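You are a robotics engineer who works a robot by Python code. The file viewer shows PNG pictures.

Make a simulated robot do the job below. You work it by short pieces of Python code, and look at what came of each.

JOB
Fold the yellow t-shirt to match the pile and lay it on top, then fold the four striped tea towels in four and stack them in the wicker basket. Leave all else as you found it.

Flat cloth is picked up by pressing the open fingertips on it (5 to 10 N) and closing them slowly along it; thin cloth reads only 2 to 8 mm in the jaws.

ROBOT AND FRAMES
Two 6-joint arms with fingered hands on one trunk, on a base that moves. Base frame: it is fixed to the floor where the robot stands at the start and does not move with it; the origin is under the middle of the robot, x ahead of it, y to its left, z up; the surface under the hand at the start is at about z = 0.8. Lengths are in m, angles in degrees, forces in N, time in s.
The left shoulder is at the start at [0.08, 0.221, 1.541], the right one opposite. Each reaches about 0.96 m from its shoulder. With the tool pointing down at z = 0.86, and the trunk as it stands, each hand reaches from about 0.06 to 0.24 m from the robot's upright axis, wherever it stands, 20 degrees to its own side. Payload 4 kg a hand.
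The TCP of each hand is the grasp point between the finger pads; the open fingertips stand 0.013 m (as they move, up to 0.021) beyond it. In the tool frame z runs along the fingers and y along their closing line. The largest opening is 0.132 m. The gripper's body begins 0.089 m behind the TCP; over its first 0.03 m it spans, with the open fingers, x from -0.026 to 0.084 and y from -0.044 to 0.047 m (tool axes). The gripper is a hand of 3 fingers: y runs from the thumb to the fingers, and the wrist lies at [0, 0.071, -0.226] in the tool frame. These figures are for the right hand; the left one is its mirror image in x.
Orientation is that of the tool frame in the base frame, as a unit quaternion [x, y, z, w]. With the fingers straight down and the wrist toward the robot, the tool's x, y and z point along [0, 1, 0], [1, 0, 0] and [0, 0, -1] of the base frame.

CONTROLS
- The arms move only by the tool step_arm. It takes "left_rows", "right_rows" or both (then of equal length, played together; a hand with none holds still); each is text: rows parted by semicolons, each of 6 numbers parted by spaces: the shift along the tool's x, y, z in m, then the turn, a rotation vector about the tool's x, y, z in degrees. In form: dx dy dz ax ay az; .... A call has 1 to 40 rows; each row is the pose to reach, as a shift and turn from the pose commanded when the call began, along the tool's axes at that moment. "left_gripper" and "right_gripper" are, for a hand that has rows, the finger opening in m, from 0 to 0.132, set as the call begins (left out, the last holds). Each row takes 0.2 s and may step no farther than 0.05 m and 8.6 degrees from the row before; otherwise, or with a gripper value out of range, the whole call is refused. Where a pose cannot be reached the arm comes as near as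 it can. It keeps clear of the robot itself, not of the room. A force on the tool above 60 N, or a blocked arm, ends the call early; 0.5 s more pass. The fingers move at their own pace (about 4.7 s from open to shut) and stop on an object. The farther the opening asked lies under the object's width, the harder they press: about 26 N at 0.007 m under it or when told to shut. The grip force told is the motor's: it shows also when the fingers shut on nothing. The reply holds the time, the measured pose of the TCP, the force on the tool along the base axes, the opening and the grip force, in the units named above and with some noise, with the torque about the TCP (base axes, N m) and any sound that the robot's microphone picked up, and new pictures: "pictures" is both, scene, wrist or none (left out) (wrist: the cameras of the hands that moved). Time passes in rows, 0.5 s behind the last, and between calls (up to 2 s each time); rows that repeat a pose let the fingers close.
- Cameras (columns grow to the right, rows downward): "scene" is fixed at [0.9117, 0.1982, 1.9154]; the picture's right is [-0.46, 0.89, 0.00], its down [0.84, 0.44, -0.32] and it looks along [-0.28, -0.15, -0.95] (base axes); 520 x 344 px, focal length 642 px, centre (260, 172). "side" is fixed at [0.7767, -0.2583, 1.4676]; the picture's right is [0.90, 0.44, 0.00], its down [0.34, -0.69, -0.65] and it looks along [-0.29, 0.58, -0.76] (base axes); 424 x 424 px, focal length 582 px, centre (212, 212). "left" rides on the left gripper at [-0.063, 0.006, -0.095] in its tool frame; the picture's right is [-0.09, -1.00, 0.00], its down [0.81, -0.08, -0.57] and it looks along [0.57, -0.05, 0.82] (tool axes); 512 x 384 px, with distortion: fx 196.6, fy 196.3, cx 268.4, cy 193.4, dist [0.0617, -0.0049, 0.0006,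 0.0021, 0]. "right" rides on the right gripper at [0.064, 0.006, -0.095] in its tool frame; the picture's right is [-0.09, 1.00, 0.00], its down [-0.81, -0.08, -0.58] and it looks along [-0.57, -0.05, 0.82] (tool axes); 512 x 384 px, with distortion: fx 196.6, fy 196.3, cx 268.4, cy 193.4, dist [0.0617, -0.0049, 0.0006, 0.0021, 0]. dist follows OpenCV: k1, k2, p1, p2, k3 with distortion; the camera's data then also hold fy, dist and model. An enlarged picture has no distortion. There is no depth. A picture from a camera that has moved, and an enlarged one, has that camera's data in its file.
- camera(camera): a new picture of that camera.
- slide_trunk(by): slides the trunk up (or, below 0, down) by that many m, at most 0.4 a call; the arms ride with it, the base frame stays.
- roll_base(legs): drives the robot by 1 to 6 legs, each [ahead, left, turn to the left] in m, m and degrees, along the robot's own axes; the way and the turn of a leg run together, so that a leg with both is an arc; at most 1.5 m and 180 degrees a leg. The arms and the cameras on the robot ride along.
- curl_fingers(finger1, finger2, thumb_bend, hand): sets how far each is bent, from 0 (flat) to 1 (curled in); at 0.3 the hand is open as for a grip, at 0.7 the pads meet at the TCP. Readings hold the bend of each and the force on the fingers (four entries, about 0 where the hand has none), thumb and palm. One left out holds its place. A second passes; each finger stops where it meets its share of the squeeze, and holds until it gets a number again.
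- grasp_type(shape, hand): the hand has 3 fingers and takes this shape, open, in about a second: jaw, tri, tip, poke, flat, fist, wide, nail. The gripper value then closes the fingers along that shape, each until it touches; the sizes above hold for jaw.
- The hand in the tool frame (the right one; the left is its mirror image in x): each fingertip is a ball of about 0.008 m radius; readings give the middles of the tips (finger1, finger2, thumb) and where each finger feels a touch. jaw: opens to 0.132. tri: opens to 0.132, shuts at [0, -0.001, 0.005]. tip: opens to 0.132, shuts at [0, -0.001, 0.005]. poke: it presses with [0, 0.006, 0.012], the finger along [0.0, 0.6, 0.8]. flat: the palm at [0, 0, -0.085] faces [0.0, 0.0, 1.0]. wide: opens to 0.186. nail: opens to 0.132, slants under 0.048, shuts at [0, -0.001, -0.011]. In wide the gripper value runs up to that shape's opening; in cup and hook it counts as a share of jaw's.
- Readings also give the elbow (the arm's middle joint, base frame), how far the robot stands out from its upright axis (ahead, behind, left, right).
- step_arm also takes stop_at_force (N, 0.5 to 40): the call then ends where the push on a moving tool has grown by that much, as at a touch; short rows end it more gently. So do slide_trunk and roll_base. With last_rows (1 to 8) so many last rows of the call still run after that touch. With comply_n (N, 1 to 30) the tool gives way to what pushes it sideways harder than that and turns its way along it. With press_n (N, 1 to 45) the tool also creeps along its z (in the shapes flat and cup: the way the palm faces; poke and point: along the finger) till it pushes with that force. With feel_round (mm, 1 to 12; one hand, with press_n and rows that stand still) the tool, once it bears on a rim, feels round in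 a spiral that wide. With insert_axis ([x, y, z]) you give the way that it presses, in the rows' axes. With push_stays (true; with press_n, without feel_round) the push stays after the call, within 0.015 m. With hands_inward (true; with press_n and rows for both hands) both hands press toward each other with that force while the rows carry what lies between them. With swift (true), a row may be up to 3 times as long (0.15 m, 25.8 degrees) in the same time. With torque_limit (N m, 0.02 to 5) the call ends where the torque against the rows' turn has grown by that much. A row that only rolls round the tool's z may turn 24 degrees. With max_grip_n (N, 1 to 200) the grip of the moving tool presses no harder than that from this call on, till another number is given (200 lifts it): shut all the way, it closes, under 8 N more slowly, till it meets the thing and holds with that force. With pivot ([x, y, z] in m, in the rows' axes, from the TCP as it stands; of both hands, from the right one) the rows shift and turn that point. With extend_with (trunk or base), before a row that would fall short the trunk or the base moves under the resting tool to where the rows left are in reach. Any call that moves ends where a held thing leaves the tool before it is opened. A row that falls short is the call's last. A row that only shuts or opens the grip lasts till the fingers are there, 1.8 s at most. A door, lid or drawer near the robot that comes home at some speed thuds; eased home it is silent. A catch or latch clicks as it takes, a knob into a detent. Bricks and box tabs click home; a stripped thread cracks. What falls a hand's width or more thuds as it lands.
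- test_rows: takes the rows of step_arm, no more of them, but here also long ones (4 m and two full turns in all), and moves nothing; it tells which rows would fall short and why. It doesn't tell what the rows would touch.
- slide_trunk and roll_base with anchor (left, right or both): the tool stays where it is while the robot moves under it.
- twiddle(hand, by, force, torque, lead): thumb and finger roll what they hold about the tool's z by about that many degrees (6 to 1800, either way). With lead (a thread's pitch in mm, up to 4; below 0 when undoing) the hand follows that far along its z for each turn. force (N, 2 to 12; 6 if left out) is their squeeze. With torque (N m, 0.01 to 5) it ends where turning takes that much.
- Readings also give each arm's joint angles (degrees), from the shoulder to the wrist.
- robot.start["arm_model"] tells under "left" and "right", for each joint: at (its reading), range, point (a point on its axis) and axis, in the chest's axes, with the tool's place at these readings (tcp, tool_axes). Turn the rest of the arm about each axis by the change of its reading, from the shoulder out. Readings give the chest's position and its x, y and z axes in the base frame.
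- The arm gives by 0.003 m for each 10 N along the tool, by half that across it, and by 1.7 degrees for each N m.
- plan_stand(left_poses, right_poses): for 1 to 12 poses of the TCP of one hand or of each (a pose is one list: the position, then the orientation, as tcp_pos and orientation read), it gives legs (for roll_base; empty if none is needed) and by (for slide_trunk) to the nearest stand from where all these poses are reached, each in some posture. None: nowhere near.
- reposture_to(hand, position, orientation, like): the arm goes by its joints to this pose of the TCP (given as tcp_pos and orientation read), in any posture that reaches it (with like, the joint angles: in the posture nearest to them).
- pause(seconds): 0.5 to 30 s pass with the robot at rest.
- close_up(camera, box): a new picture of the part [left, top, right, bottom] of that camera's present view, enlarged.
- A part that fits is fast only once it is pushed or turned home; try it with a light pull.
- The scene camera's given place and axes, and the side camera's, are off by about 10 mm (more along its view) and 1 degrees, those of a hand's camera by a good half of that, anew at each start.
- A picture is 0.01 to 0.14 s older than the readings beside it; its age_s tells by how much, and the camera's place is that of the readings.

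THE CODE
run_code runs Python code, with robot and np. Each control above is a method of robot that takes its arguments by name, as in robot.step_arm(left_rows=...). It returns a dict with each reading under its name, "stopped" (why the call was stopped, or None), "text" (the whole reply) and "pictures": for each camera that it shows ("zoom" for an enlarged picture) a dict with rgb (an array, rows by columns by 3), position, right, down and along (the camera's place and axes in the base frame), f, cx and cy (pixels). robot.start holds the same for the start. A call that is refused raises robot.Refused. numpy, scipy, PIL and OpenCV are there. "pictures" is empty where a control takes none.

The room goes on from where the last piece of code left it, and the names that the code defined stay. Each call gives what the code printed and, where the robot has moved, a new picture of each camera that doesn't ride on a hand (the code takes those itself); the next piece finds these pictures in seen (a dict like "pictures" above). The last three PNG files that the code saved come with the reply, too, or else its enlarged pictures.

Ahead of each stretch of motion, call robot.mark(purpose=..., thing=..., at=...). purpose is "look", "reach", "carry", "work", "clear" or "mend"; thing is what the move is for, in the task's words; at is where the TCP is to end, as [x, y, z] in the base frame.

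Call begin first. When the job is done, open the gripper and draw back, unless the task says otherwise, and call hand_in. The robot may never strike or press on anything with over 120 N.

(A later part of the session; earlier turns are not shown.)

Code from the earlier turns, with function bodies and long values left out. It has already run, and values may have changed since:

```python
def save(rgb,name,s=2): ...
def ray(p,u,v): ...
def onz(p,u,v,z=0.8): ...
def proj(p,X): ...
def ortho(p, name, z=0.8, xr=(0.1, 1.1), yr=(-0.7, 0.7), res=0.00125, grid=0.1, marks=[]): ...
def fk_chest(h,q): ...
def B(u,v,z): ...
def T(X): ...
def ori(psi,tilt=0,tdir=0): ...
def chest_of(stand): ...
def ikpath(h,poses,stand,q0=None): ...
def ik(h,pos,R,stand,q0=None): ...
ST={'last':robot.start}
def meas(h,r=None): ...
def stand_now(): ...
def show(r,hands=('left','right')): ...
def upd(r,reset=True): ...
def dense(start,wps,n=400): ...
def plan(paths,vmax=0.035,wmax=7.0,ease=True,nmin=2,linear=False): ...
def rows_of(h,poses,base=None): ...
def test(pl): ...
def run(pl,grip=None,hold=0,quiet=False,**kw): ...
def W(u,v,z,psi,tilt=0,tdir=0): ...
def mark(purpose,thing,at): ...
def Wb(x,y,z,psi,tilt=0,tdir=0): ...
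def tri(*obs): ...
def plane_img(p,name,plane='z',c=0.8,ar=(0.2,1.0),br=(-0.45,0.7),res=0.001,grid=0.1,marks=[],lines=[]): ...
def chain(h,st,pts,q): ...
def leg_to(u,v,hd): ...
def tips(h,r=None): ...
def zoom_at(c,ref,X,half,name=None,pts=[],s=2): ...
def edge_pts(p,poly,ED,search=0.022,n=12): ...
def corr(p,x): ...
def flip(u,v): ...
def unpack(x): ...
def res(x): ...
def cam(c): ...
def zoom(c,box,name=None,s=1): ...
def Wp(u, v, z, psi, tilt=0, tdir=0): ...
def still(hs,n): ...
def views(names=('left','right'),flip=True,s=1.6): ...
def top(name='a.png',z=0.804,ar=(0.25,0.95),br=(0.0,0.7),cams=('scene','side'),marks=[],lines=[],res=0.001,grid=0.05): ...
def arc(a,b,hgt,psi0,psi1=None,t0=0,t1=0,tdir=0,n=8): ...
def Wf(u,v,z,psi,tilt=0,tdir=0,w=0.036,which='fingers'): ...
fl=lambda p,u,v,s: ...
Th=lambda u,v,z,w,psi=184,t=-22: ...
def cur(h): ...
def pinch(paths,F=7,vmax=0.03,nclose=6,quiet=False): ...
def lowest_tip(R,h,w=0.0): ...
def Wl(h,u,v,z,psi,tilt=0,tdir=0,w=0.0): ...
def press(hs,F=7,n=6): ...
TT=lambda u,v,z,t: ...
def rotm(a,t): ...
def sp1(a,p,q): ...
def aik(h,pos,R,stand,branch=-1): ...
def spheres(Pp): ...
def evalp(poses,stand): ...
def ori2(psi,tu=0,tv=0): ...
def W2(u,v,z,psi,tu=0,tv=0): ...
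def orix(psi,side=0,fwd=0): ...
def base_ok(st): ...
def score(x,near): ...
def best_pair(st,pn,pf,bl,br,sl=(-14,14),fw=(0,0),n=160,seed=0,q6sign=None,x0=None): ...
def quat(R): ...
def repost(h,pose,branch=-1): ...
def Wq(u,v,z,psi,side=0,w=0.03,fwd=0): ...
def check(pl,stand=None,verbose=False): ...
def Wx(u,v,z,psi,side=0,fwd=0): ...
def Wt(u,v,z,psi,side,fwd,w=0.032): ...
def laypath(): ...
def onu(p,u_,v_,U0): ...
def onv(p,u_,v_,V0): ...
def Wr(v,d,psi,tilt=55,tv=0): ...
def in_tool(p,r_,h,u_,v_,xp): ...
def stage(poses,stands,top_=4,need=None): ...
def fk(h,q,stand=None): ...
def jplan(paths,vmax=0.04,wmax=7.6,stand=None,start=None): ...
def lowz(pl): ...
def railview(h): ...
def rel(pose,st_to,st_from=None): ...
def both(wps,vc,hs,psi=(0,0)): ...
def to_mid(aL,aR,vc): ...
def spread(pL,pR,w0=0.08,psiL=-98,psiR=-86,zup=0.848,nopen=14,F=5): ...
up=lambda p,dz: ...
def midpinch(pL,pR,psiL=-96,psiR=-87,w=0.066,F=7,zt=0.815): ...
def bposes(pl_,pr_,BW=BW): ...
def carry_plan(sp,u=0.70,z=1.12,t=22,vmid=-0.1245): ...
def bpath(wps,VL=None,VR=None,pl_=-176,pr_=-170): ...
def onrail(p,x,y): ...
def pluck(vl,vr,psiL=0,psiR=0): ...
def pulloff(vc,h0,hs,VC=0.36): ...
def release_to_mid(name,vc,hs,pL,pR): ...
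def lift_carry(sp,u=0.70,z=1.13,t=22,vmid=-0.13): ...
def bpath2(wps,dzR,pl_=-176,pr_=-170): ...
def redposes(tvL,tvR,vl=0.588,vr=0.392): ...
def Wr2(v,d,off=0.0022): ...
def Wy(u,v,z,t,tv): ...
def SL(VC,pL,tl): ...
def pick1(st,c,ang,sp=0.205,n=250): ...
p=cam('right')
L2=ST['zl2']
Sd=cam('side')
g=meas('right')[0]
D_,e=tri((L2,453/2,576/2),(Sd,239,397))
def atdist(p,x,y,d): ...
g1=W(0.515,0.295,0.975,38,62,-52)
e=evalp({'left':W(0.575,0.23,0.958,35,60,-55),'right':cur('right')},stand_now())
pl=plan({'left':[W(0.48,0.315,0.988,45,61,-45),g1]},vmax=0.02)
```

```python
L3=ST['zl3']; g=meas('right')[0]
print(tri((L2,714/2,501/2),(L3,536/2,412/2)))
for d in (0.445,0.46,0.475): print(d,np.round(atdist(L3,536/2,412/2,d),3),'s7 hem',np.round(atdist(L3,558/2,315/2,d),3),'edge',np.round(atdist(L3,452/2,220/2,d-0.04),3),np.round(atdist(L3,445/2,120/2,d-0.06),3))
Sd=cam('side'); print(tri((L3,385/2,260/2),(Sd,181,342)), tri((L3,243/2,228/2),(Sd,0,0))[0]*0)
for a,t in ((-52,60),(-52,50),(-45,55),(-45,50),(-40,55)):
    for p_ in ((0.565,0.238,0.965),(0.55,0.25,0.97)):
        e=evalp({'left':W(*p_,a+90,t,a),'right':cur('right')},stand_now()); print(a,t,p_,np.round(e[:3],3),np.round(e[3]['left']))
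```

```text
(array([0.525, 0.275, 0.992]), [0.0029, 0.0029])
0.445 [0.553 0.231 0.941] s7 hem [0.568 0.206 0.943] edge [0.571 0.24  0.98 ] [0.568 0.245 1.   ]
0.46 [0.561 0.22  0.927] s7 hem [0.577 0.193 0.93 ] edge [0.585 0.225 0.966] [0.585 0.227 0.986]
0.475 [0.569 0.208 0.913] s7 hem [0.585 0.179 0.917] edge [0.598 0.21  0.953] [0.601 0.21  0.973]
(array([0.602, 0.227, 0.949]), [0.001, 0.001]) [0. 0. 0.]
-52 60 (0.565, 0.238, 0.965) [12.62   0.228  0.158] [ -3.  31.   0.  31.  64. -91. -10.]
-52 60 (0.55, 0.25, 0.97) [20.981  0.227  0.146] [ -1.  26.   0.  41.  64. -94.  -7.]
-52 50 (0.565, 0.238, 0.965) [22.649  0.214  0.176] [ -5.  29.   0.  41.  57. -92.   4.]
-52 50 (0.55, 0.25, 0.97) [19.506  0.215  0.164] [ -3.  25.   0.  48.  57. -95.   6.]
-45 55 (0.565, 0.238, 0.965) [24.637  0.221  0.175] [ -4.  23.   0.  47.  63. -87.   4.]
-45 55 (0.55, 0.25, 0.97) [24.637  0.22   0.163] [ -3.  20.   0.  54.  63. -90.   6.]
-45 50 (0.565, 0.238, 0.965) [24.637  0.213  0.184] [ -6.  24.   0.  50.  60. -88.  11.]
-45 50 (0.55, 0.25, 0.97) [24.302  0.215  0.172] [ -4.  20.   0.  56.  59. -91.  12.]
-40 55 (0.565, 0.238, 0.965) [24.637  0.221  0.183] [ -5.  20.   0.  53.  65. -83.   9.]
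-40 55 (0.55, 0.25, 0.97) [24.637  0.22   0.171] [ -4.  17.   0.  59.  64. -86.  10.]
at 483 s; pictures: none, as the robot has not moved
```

```python
g2=W(0.567,0.229,0.967,40,54,-50)
pl=plan({'left':[g2]},vmax=0.016); check(pl)
r=run(pl,grip={'left':0.044})
views(('left',),flip=False,s=2)
```

```text
rows 8 joint margin 15, arm gap 0.217, wall gap 0.104, largest joint step 2
t=486.1 stopped=None stand=[-0.049  0.139 10.     1.57 ]
 left uvz=[0.566 0.23  0.967] psi=40 zax=[ 0.52 -0.62 -0.59] F=[ 0.3  1.5 -0.2] w=0.0451 g=0.0 q=[ -5  27   0  43  61 -90   2] ff=[0.0, 0.0, 0.0, 0.1, 0.0, 0.1]
at 487 s; pictures: scene, side, left.png
```

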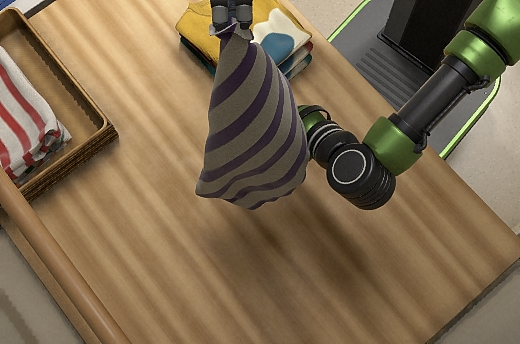

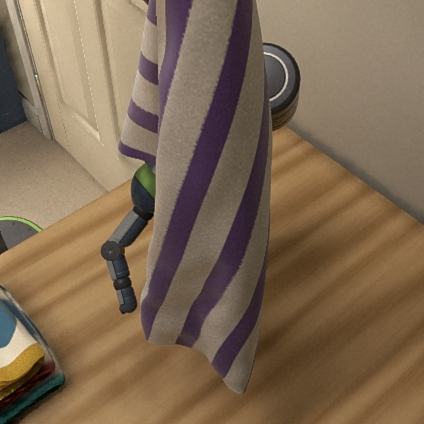

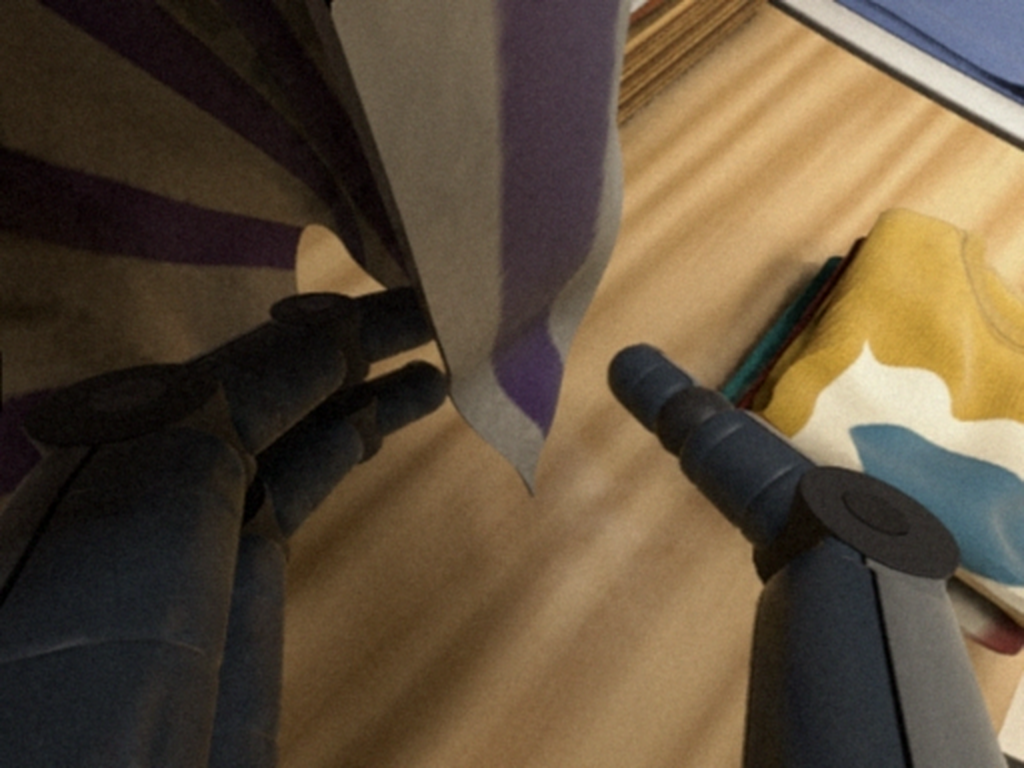

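```python
r=run(still(('left',),8),grip={'left':0.0})
views(('left',),flip=False,s=2)
print(r['left_fingertips'])
```

```text
t=492.1 stopped=None stand=[-0.049  0.139 10.     1.57 ]
 left uvz=[0.566 0.23  0.967] psi=40 zax=[ 0.52 -0.62 -0.59] F=[ 0.9  1.6 -0.3] w=0.0000 g=26.0 q=[ -5  27   0  43  61 -90   2] ff=[0.0, 0.1, 0.0, 0.0, 0.0, 0.1]
[[-0.0111, 0.0021, 0.0042], [0.0124, -0.002, 0.0052], [0.001, -0.002, 0.0015]]
at 493 s; pictures: scene, side, left.png
```

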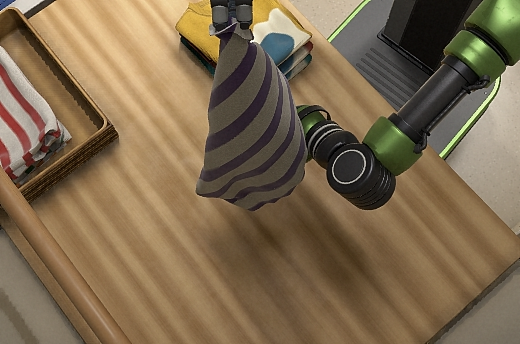

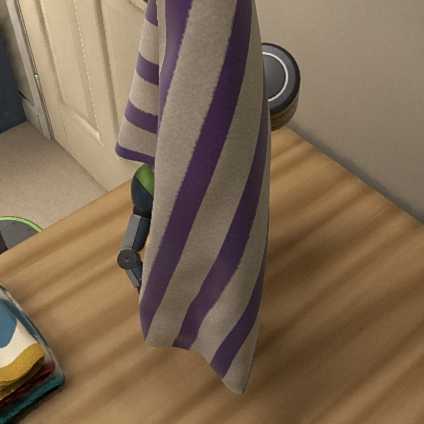

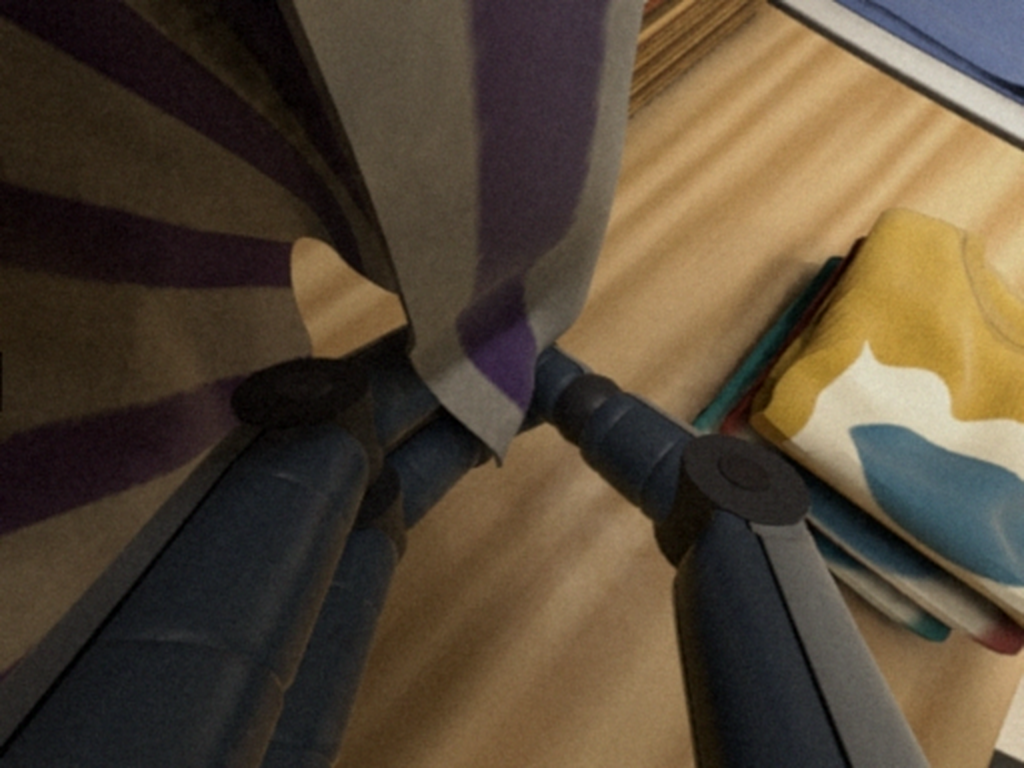

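```python
L4=ST['left_pic']
print('C L3/L4',tri((L3,536/2,412/2),(L4,533/2,495/2)))
print('C L2/L4',tri((L2,714/2,501/2),(L4,533/2,495/2)))
print('s7 L3/L4',tri((L3,558/2,315/2),(L4,546/2,436/2)))
print('bump L3/L4',tri((L3,180/2,207/2),(L4,315/2,225/2)))
print([np.round(T(t),3) for t in tips('left')])
ST['zl5']=zoom('left',(180,120,330,250),'z1.png',2)
zoom('side',(90,220,230,370),'z2.png',2)
```

```text
C L3/L4 (array([0.542, 0.25 , 0.964]), [0.0009, 0.0009])
C L2/L4 (array([0.545, 0.255, 0.96 ]), [0.0048, 0.0048])
s7 L3/L4 (array([0.549, 0.239, 0.974]), [0.0015, 0.0015])
bump L3/L4 (array([0.681, 0.231, 0.924]), [0.0012, 0.0012])
[array([0.574, 0.224, 0.973]), array([0.563, 0.231, 0.954]), array([0.565, 0.228, 0.965])]
at 493 s; pictures: z1.png, z2.png
```

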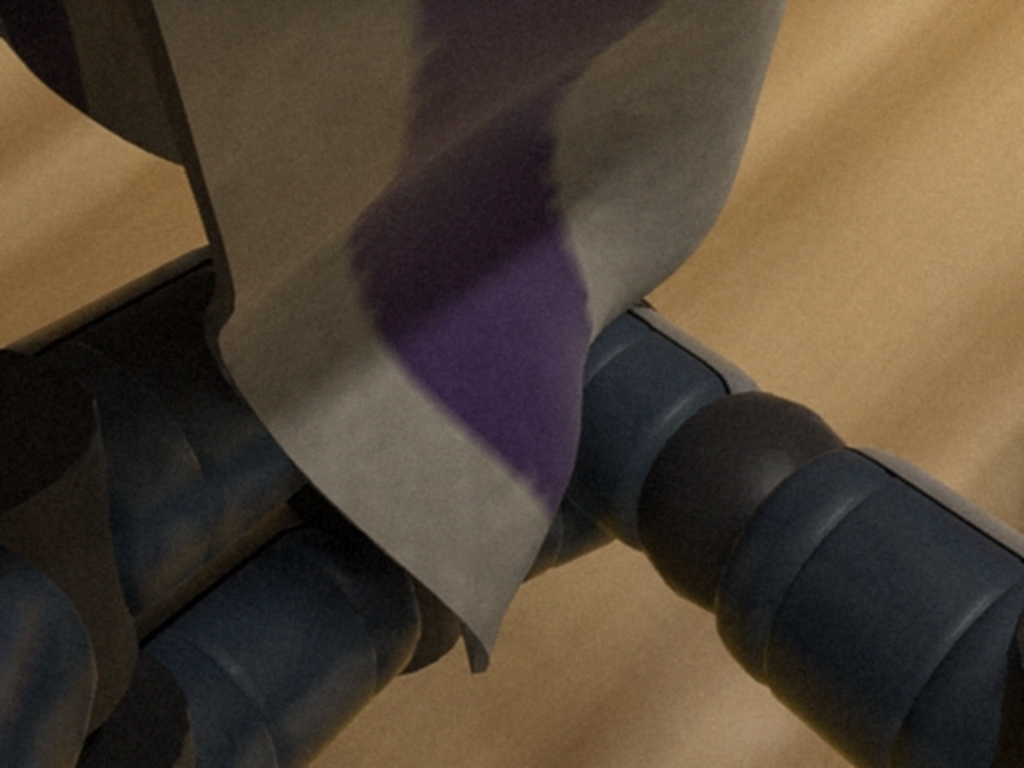

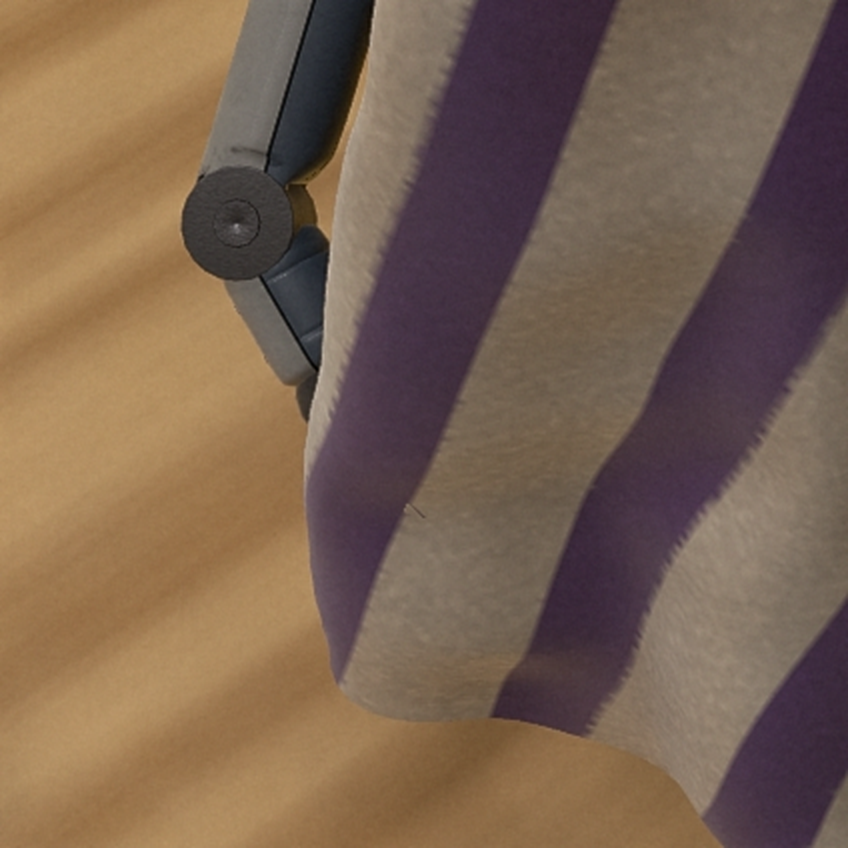

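```python
print('edge kink',np.round(T(onz(L4,447/2,385/2,0.985)),3),'stripe kink',np.round(T(onz(L4,492/2,362/2,0.99)),3),np.round(T(onz(L4,550/2,322/2,0.99)),3))
g3=W(0.559,0.240,1.001,38,62,-52)
mark('mend','purple tea towel',g3[0])
pl=plan({'left':[g3]},vmax=0.01,nmin=6); pl={'left':[cur('left')]*4+pl['left']}; check(pl)
r=run(pl,grip={'left':0.044})
views(('left',),flip=False,s=2)
```

```text
edge kink [0.573 0.249 0.985] stripe kink [0.568 0.24  0.99 ] [0.566 0.224 0.99 ]
rows 10 joint margin 19, arm gap 0.196, wall gap 0.153, largest joint step 2
t=495.7 stopped=None stand=[-0.049  0.139 10.     1.57 ]
 left uvz=[0.559 0.239 1.001] psi=38 zax=[ 0.54 -0.7  -0.47] F=[ 0.6  1.4 -0.9] w=0.0441 g=0.1 q=[ -2  24   0  49  66 -96  -2] ff=[0.0, 0.1, 0.0, 0.0, 0.0, 0.0]
at 496 s; pictures: scene, side, left.png
```

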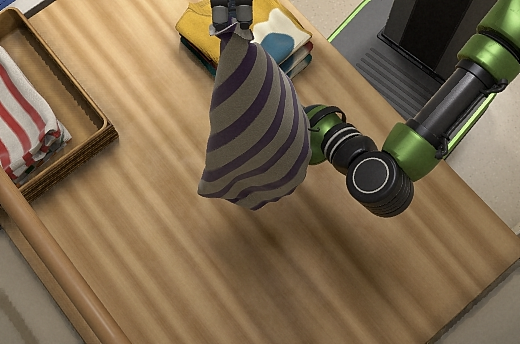

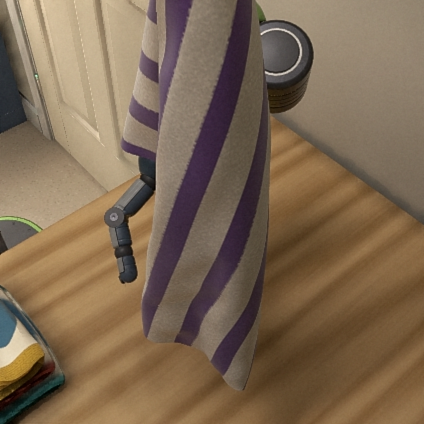

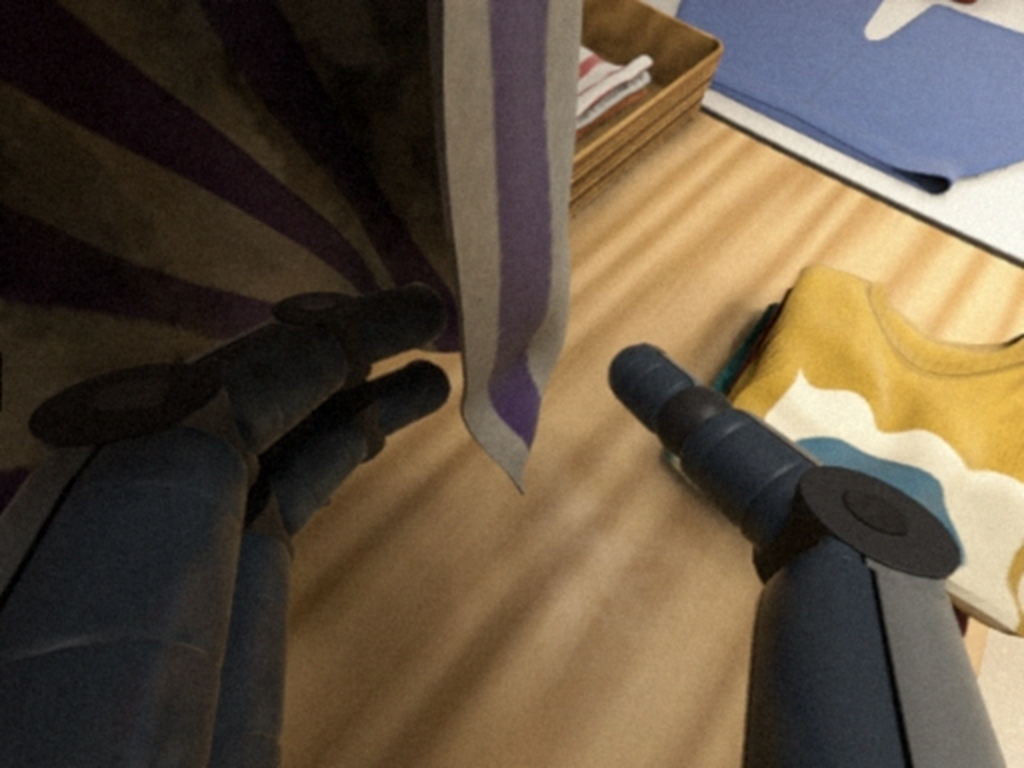

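```python
L5=ST['left_pic']; p_,R_l=meas('left')
def intool(X): return np.round(R_l.T@(B(*X)-p_),3)
for nm,a,b,c in (('C',(536,412),(533,495),(523,494)),('s7 hem',(558,315),(546,436),(530,450)),('stripe L kink',(488,175),(492,362),(489,390)),('stripe R kink',(546,150),(549,322),(527,357)),('edge kink',(450,205),(450,395),(463,412))):
    X,e=tri((L3,a[0]/2,a[1]/2),(L4,b[0]/2,b[1]/2),(L5,c[0]/2,c[1]/2)); X2,e2=tri((L3,a[0]/2,a[1]/2),(L5,c[0]/2,c[1]/2))
    print(nm,np.round(X,3),e,intool(X),'|',np.round(X2,3),e2,intool(X2))
print(T(L5['position']))
ST['zl6']=zoom('left',(180,60,340,260),'z1.png',2)
```

```text
C [0.541 0.253 0.966] [0.002, 0.0028, 0.0039] [ 0.041 -0.005 -0.003] | [0.539 0.257 0.972] [0.0019, 0.0019] [ 0.038 -0.005 -0.01 ]
s7 hem [0.548 0.243 0.977] [0.0027, 0.0035, 0.0046] [ 0.026 -0.007  0.003] | [0.544 0.248 0.982] [0.0025, 0.0025] [ 0.024 -0.006 -0.005]
stripe L kink [0.565 0.243 0.992] [0.0028, 0.0028, 0.004] [0.007 0.007 0.005] | [0.562 0.246 0.996] [0.0027, 0.0027] [ 0.006  0.007 -0.001]
stripe R kink [0.565 0.226 0.99 ] [0.0018, 0.002, 0.0031] [ 0.003 -0.003  0.018] | [0.563 0.229 0.992] [0.0021, 0.0021] [ 0.003 -0.003  0.014]
edge kink [0.566 0.252 0.992] [0.0038, 0.0027, 0.004] [ 0.01   0.013 -0.001] | [0.562 0.255 0.996] [0.0033, 0.0033] [ 0.009  0.012 -0.007]
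[0.53  0.281 1.096]
at 496 s; pictures: z1.png
```

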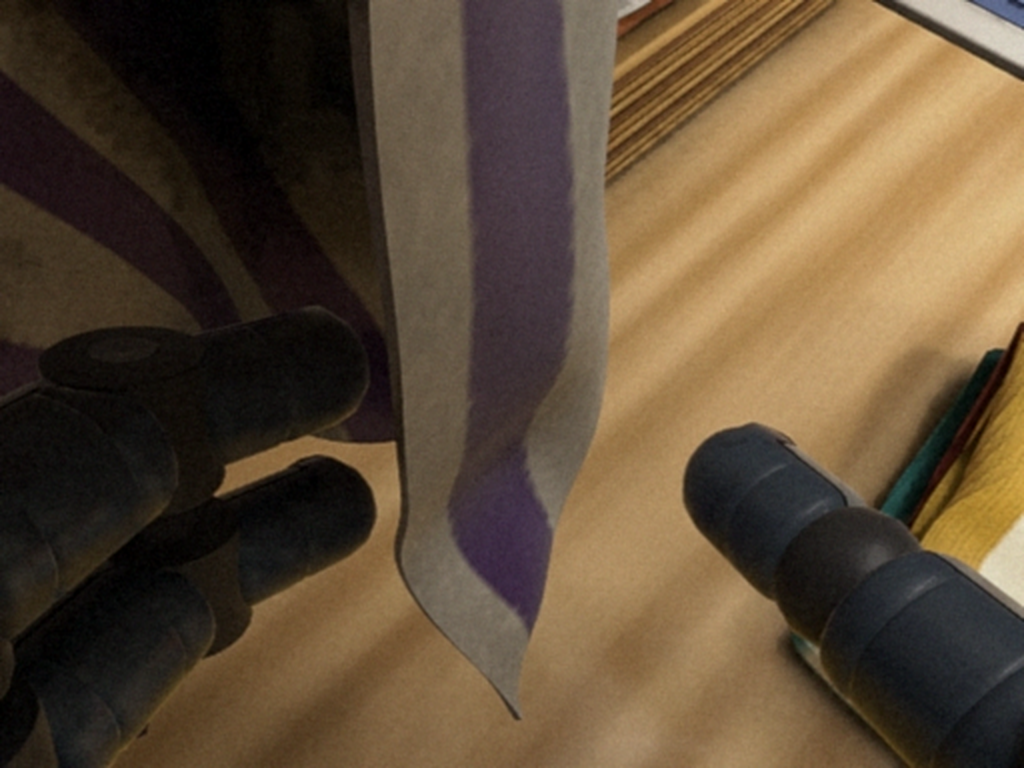

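```python
g4=W(0.568,0.230,1.001,38,62,-52)
pl=plan({'left':[g4]},nmin=3,ease=False); check(pl)
r=run(pl,grip={'left':0.0},hold=6)
views(('left',),flip=False,s=2)
print(r['left_fingertips'])
zoom('left',(180,110,340,250),'z1.png',2)
```

```text
rows 3 joint margin 20, arm gap 0.193, wall gap 0.157, largest joint step 1
t=498.5 stopped=None stand=[-0.049  0.139 10.     1.57 ]
 left uvz=[0.569 0.231 1.002] psi=38 zax=[ 0.55 -0.7  -0.47] F=[-0.   1.8 -0.5] w=0.0000 g=25.8 q=[ -3  26   0  47  66 -94  -2] ff=[0.1, 0.0, 0.1, 0.1, 0.0, 0.1]
[[-0.012, 0.003, 0.0057], [0.0122, 0.0014, 0.0059], [-0.0004, -0.009, 0.0039]]
at 500 s; pictures: scene, side, left.png, z1.png
```

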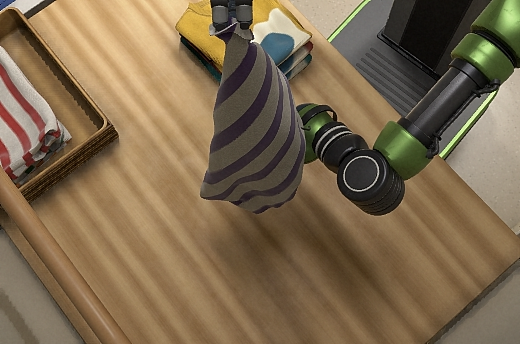

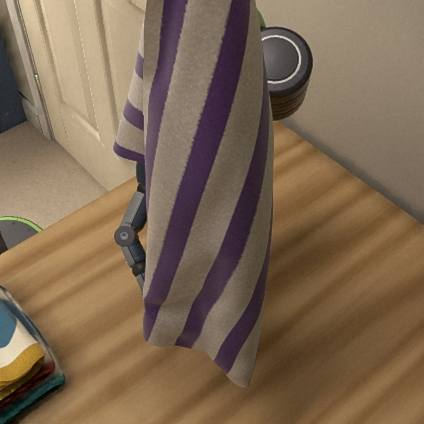

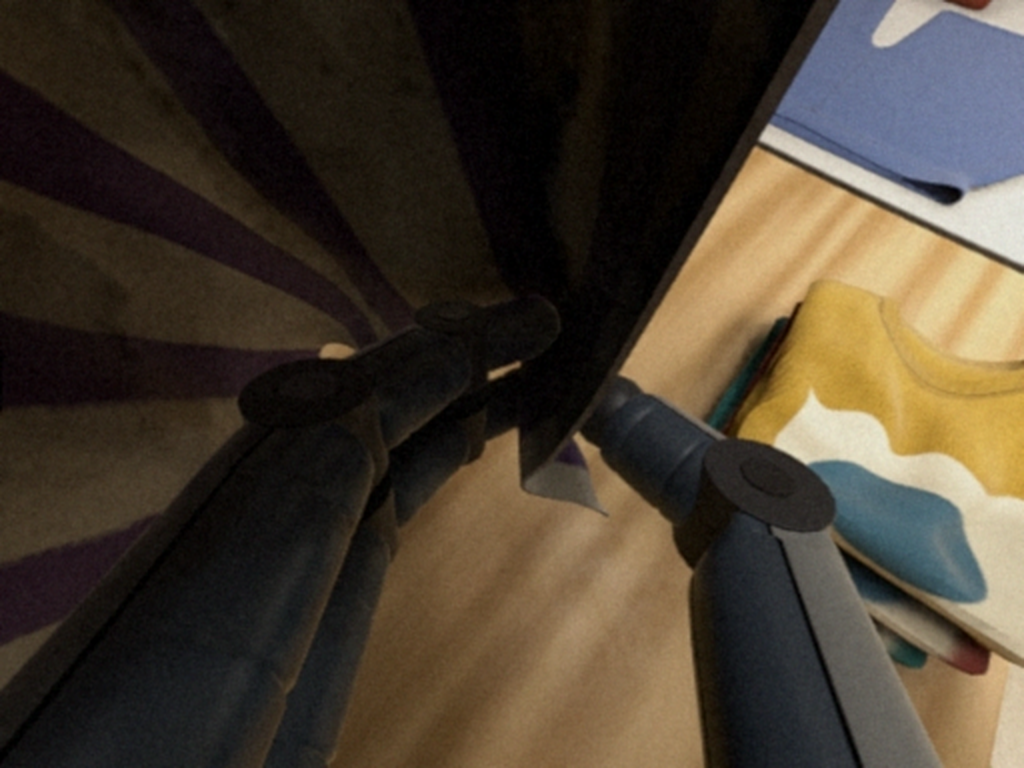

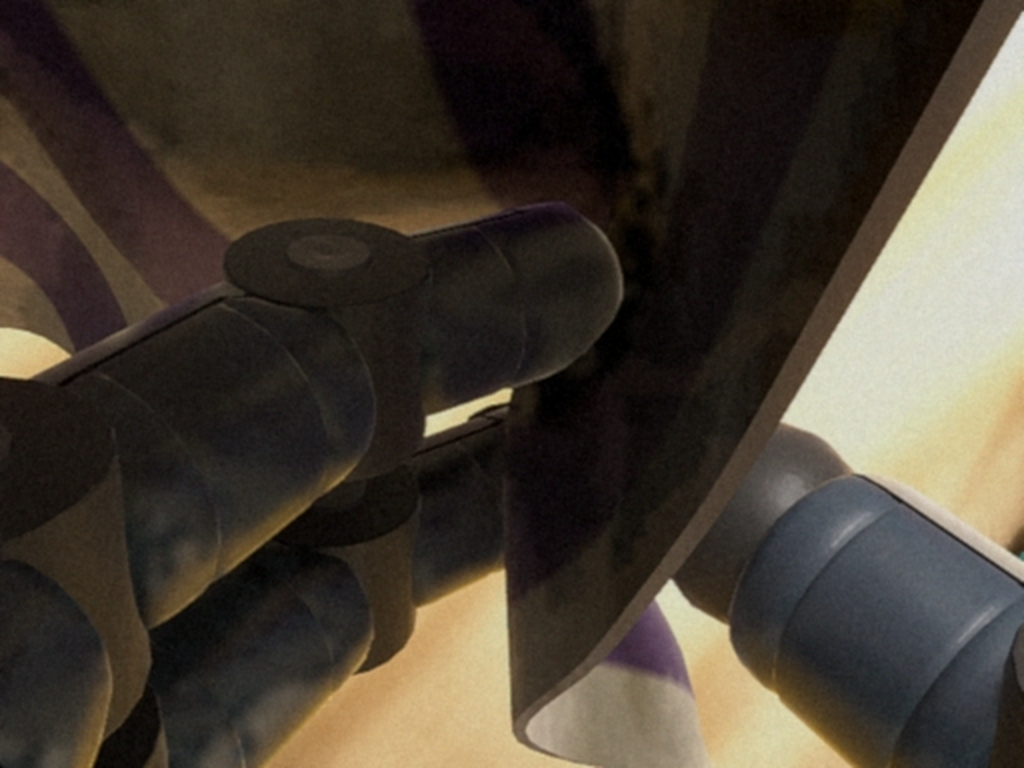

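```python
pa={'left':[W(0.505,0.26,1.02,-5,62,-38),W(0.515,0.41,1.07,-8,58,-15),W(0.58,0.515,1.115,0,55,3),W(0.65,0.55,1.135,5,55,10)],
    'right':[W(0.59,0.25,1.385,25,90,35),W(0.605,0.215,1.365,-20,82,22),W(0.625,0.18,1.275,-60,62,18),W(0.65,0.168,1.135,-90,38,18)]}
pl=plan(pa,vmax=0.024,wmax=6); check(pl); print(lowz(pl))
print(np.round([np.linalg.norm(a[0]-b[0]) for a,b in zip(pl['left'],pl['right'])],3))
M=(0.21,0.17,30,1.57); print(base_ok(M))
for a,b in ((pa['left'][-1],pa['right'][-1]),(W(0.80,0.55,1.07,5,55,10),W(0.80,0.168,1.07,-90,35,10)),(W(0.53,0.55,0.83,5,36,10),W(0.53,0.168,0.83,-95,10,10))):
    e=evalp({'left':a,'right':b},M); print(np.round(e[:3],3),np.round(e[3]['left']),np.round(e[3]['right']))
for sl in (0,-6,-12):
    e=evalp({'left':Wq(0.555,0.37,0.835,88,sl,0.05),'right':Wq(0.76,0.37,0.835,98,sl,0.05)},M); print(sl,np.round(e[:3],3),np.round(e[3]['left']),np.round(e[3]['right']))
```

```text
rows 31 joint margin 19, arm gap 0.191, wall gap 0.075, largest joint step 7
{'left': (np.float64(1.002), np.float64(0.65)), 'right': (np.float64(1.135), np.float64(0.65))}
[0.385 0.385 0.386 0.385 0.384 0.382 0.38  0.378 0.376 0.374 0.37  0.366 0.362 0.361 0.362 0.364 0.366 0.367 0.368 0.37  0.372 0.373 0.374 0.374 0.373 0.373 0.373 0.375
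 0.378 0.38  0.382]
0.019282032302755103
[4.494 0.225 0.075] [ -11.    0.    0.  118.   -1. -102.  -13.] [ 14. -39.   0. 143.  46. -62.  85.]
[28.768  0.222  0.075] [-17.  19.   0.  81.  -2. -86.  -7.] [ 19. -14.   0. 118.  42. -68.  85.]
[33.181  0.226  0.063] [ -6.  -6.   0.  78.  -4. -75. -17.] [ -7. -33.   0.  96.  46. -36.  97.]
0 [-8.916  0.022  0.145] [-25.   5.   0.  68.  39. -81.  74.] [-19.  42.   0.  12. -28. -83. -38.]
-6 [-5.899  0.025  0.162] [-25.   1.   0.  73.  39. -77.  71.] [-20.  41.   0.  12. -31. -79. -32.]
-12 [-0.484  0.032  0.165] [-25.  -2.   0.  76.  40. -73.  67.] [-22.  35.   0.  21. -33. -79. -28.]
at 500 s; pictures: none, as the robot has not moved
```

```python
pa={'left':[W(0.505,0.26,1.02,-5,62,-38),W(0.52,0.41,1.07,-8,58,-15),W(0.60,0.515,1.115,0,55,3),W(0.69,0.55,1.135,5,55,10)],
    'right':[W(0.59,0.25,1.385,25,90,35),W(0.61,0.215,1.365,-20,82,22),W(0.645,0.18,1.275,-60,62,18),W(0.69,0.168,1.135,-90,38,18)]}
pl=plan(pa,vmax=0.024,wmax=6); check(pl)
mark('work','purple tea towel',pa['left'][-1][0])
r=run(pl,hold=2)
views()
```

```text
rows 31 joint margin 20, arm gap 0.191, wall gap 0.075, largest joint step 7
t=506.6 stopped=None stand=[-0.049  0.139 10.     1.57 ]
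 left uvz=[0.69  0.55  1.136] psi=2 zax=[ 0.81  0.14 -0.57] F=[-1.8  1.5 -1. ] w=0.0000 g=25.4 q=[  5  33   0  72  -2 -90  -8] ff=[0.0, 0.0, 0.0, 0.1, 0.0, 0.1]
 right uvz=[0.691 0.169 1.134] psi=-86 zax=[ 0.58  0.19 -0.79] F=[ 0.4 -0.6 -2.4] w=0.0000 g=26.4 q=[ -4  21   0  86  46 -66  86] ff=[0.0, 0.0, 0.0, 0.0, 0.1, 0.0]
at 509 s; pictures: scene, side, left.png, right.png
```

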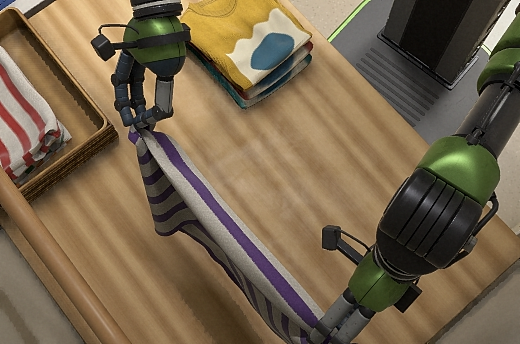

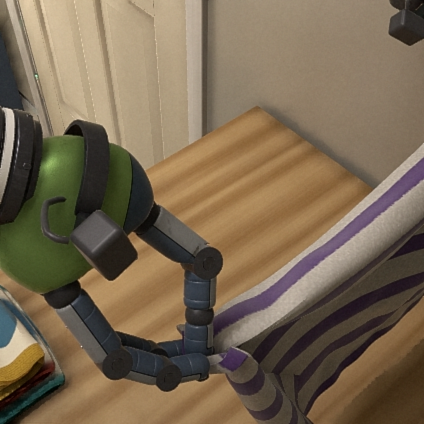

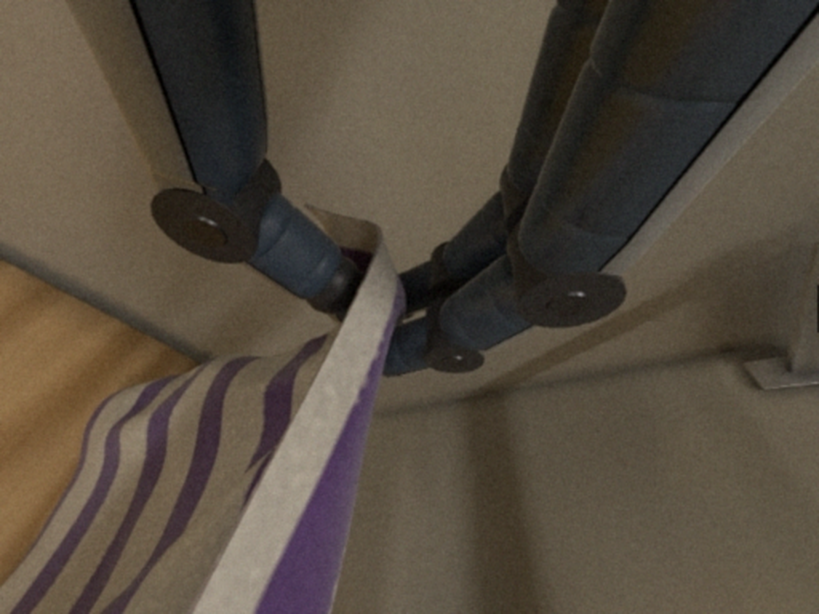

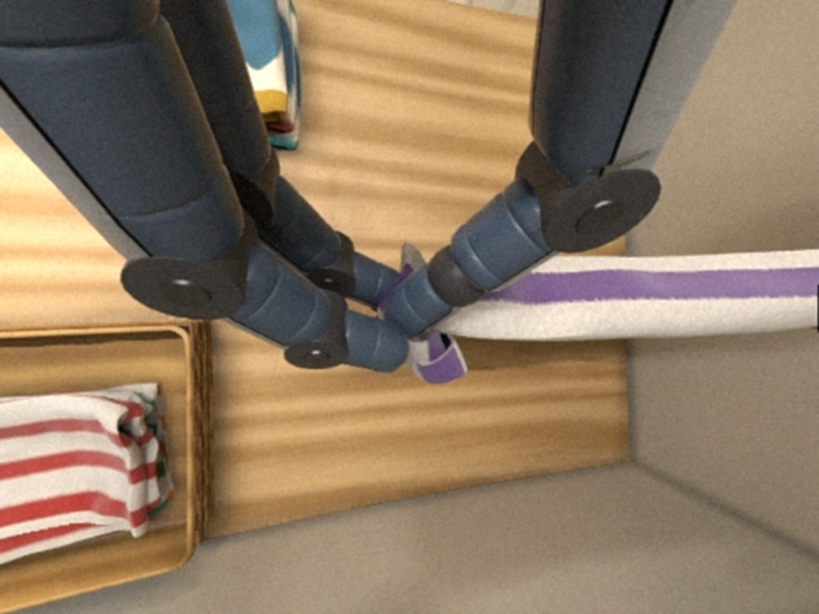

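```python
ST['zp']=zoom('scene',(100,100,340,344),'z1.png',2.4)
ST['zs2']=zoom('side',(180,180,424,424),'z2.png',2.2)
```

```text
at 509 s; pictures: z1.png, z2.png
```

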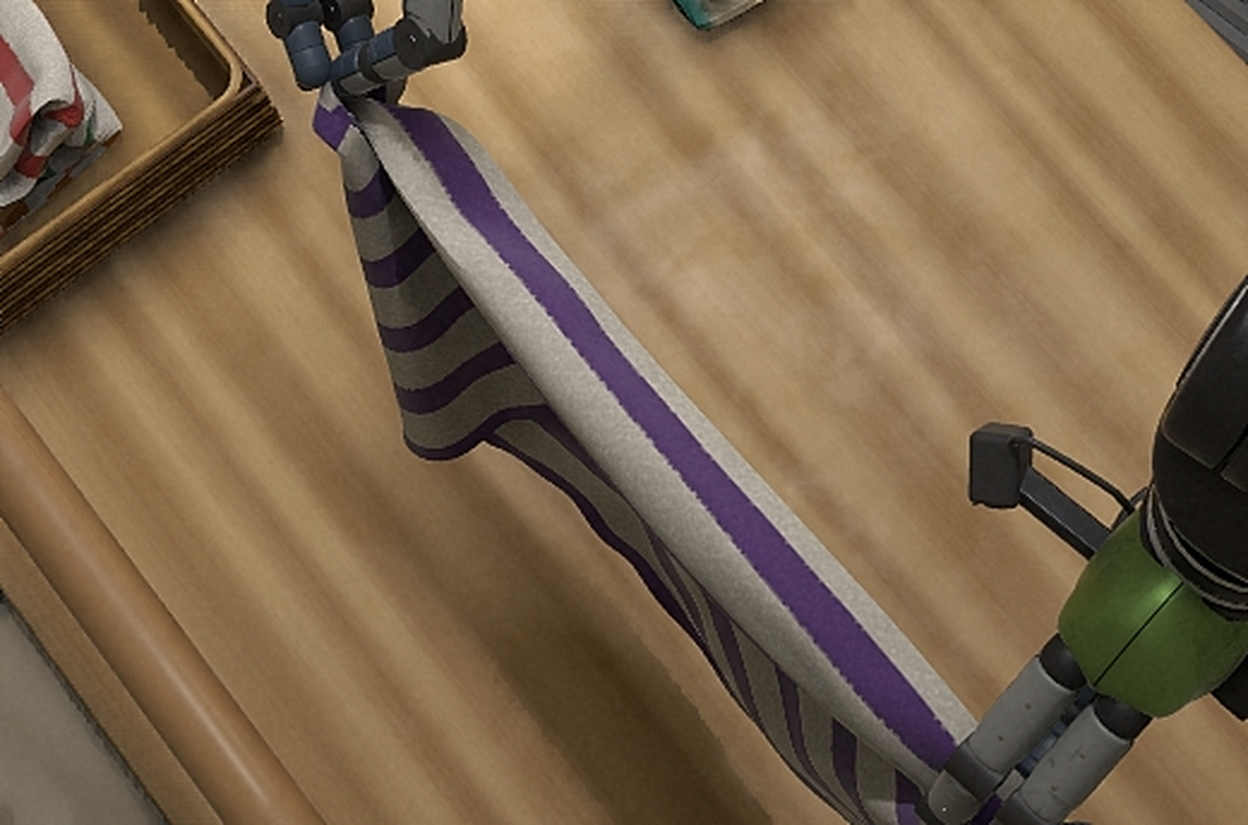

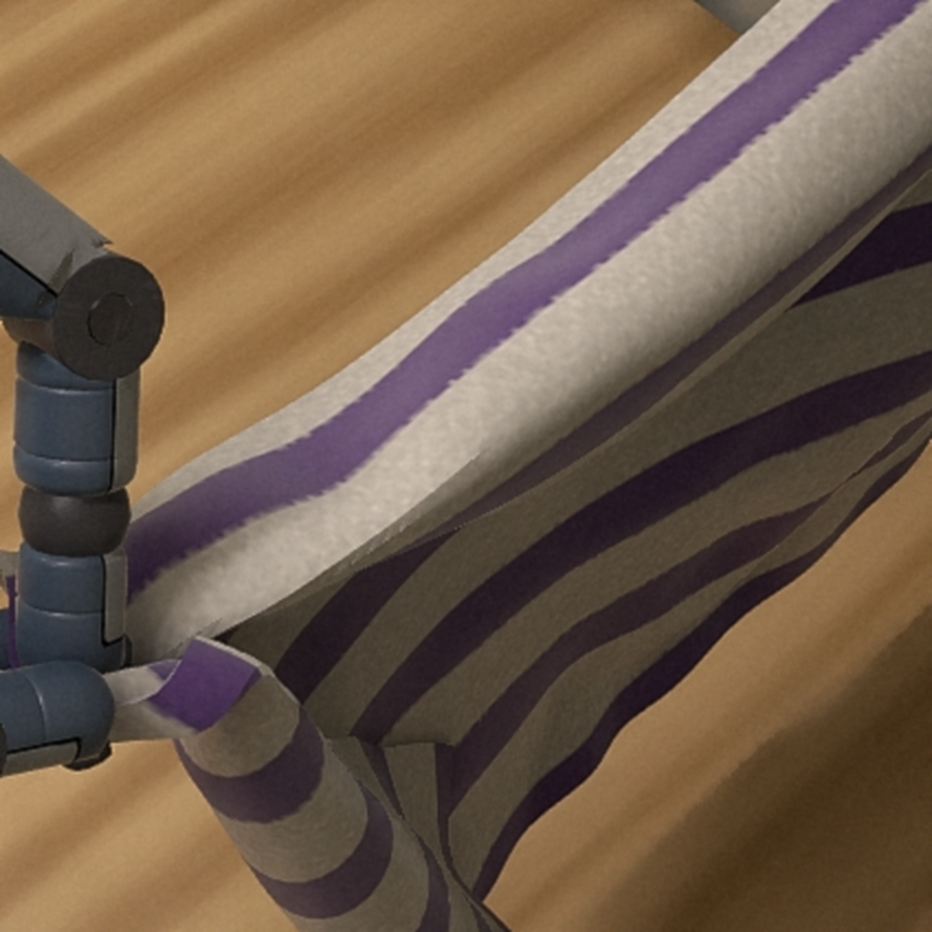

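```python
pl=plan({'left':[W(0.69,0.553,1.14,5,55,10)],'right':[W(0.69,0.148,1.14,-150,32,10)]},vmax=0.02,wmax=7); check(pl)
r=run(pl,hold=2)
ST['zp']=zoom('scene',(100,100,340,344),'z1.png',2.4)
ST['zs2']=zoom('side',(150,180,424,424),'z2.png',2.2)
```

```text
rows 11 joint margin 10, arm gap 0.225, wall gap 0.072, largest joint step 11
t=511.2 stopped=None stand=[-0.049  0.139 10.     1.57 ]
 left uvz=[0.69  0.552 1.14 ] psi=1 zax=[ 0.81  0.14 -0.57] F=[-1.4 -3.3 -0.6] w=0.0000 g=25.9 q=[  5  33   0  73  -2 -90  -9] ff=[0.0, 0.0, 0.0, 0.1, 0.0, 0.0]
 right uvz=[0.69 0.15 1.14] psi=-147 zax=[ 0.53  0.1  -0.84] F=[ 0.7  5.  -2.4] w=0.0000 g=25.9 q=[ -9  16   0  93   7 -38 162] ff=[0.0, 0.0, 0.1, 0.1, 0.1, 0.0]
at 513 s; pictures: scene, side, z1.png, z2.png
```

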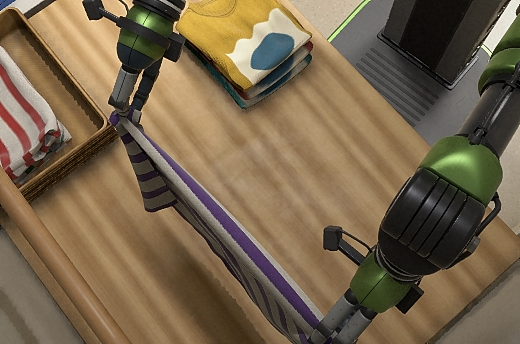

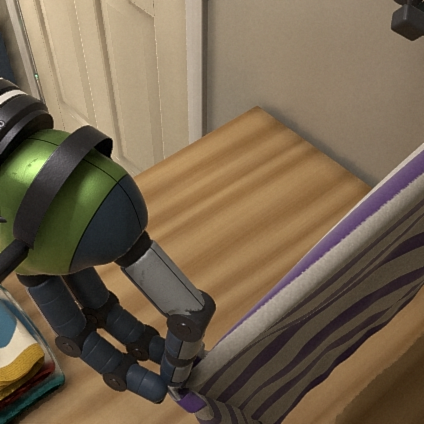

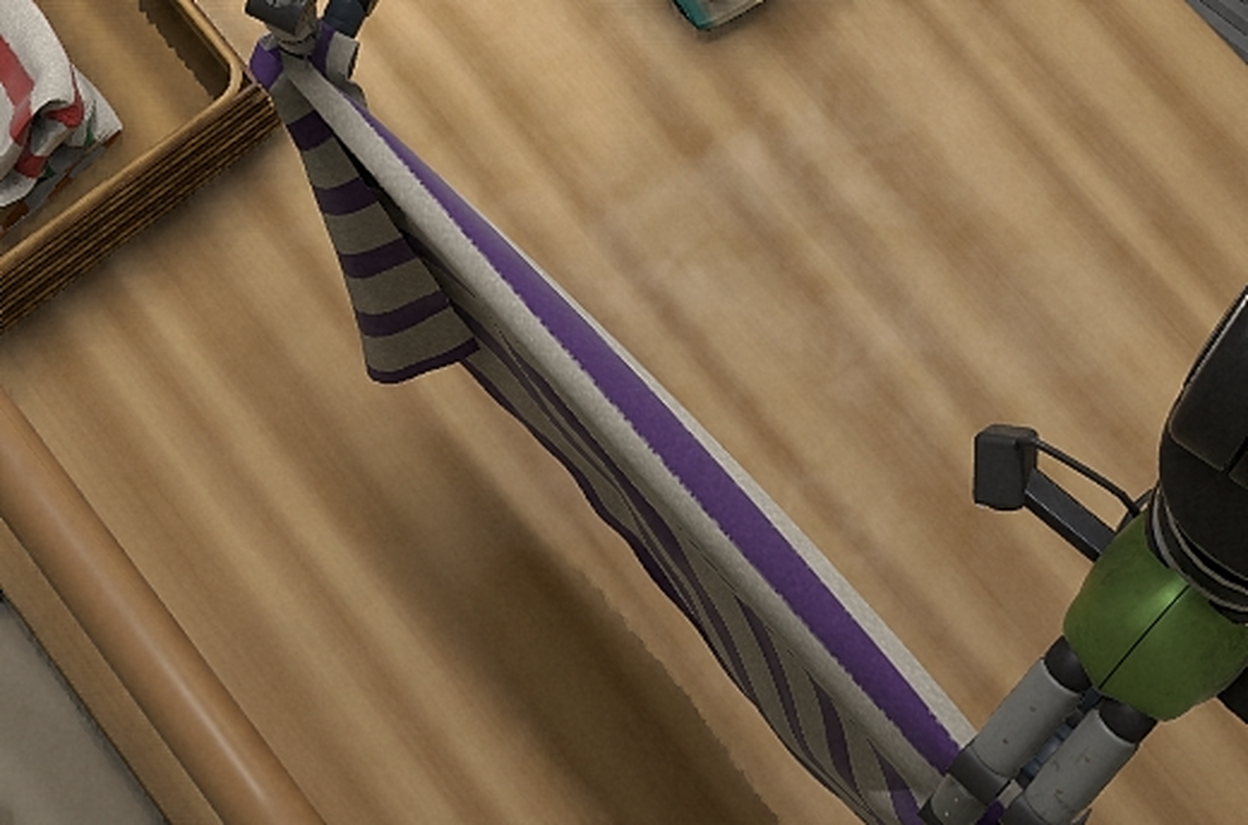

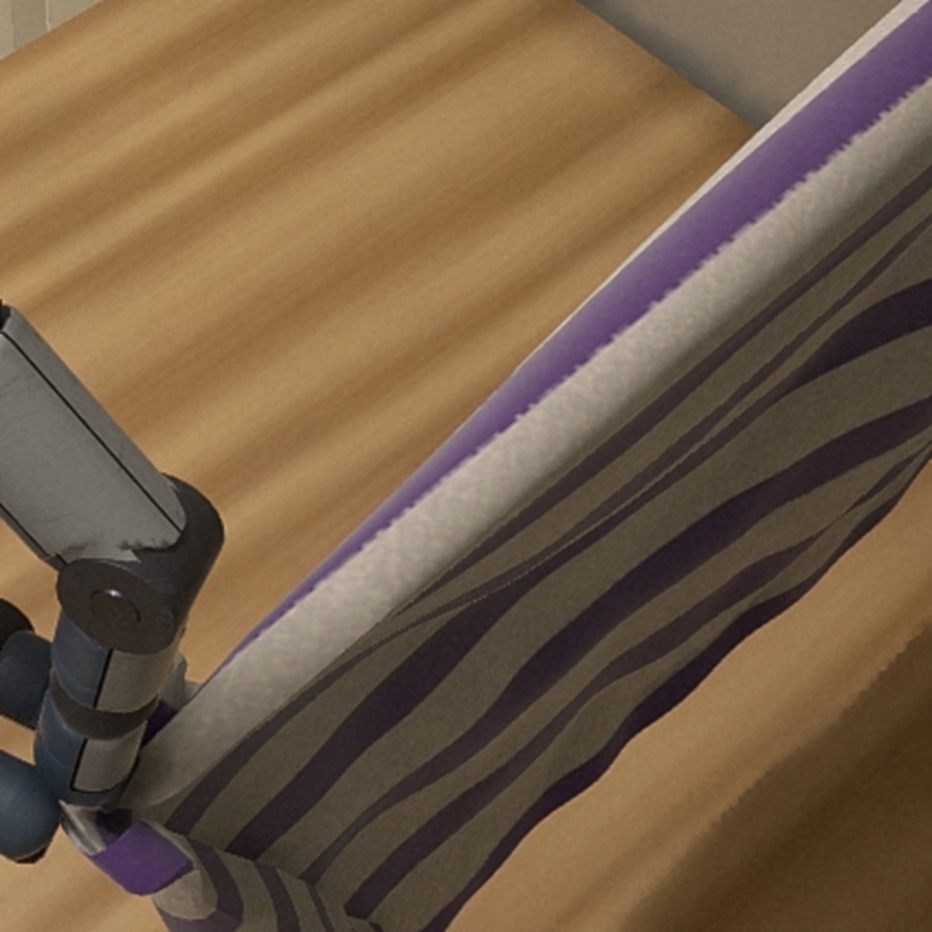

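```python
p=zoom('right',(170,70,330,190)); save(p['rgb'][::-1,::-1],'z1.png',1.8)
zoom('side',(140,360,240,424),'z2.png',1.8)
views(('right',))
```

```text
at 513 s; pictures: z1.png, z2.png, right.png
```

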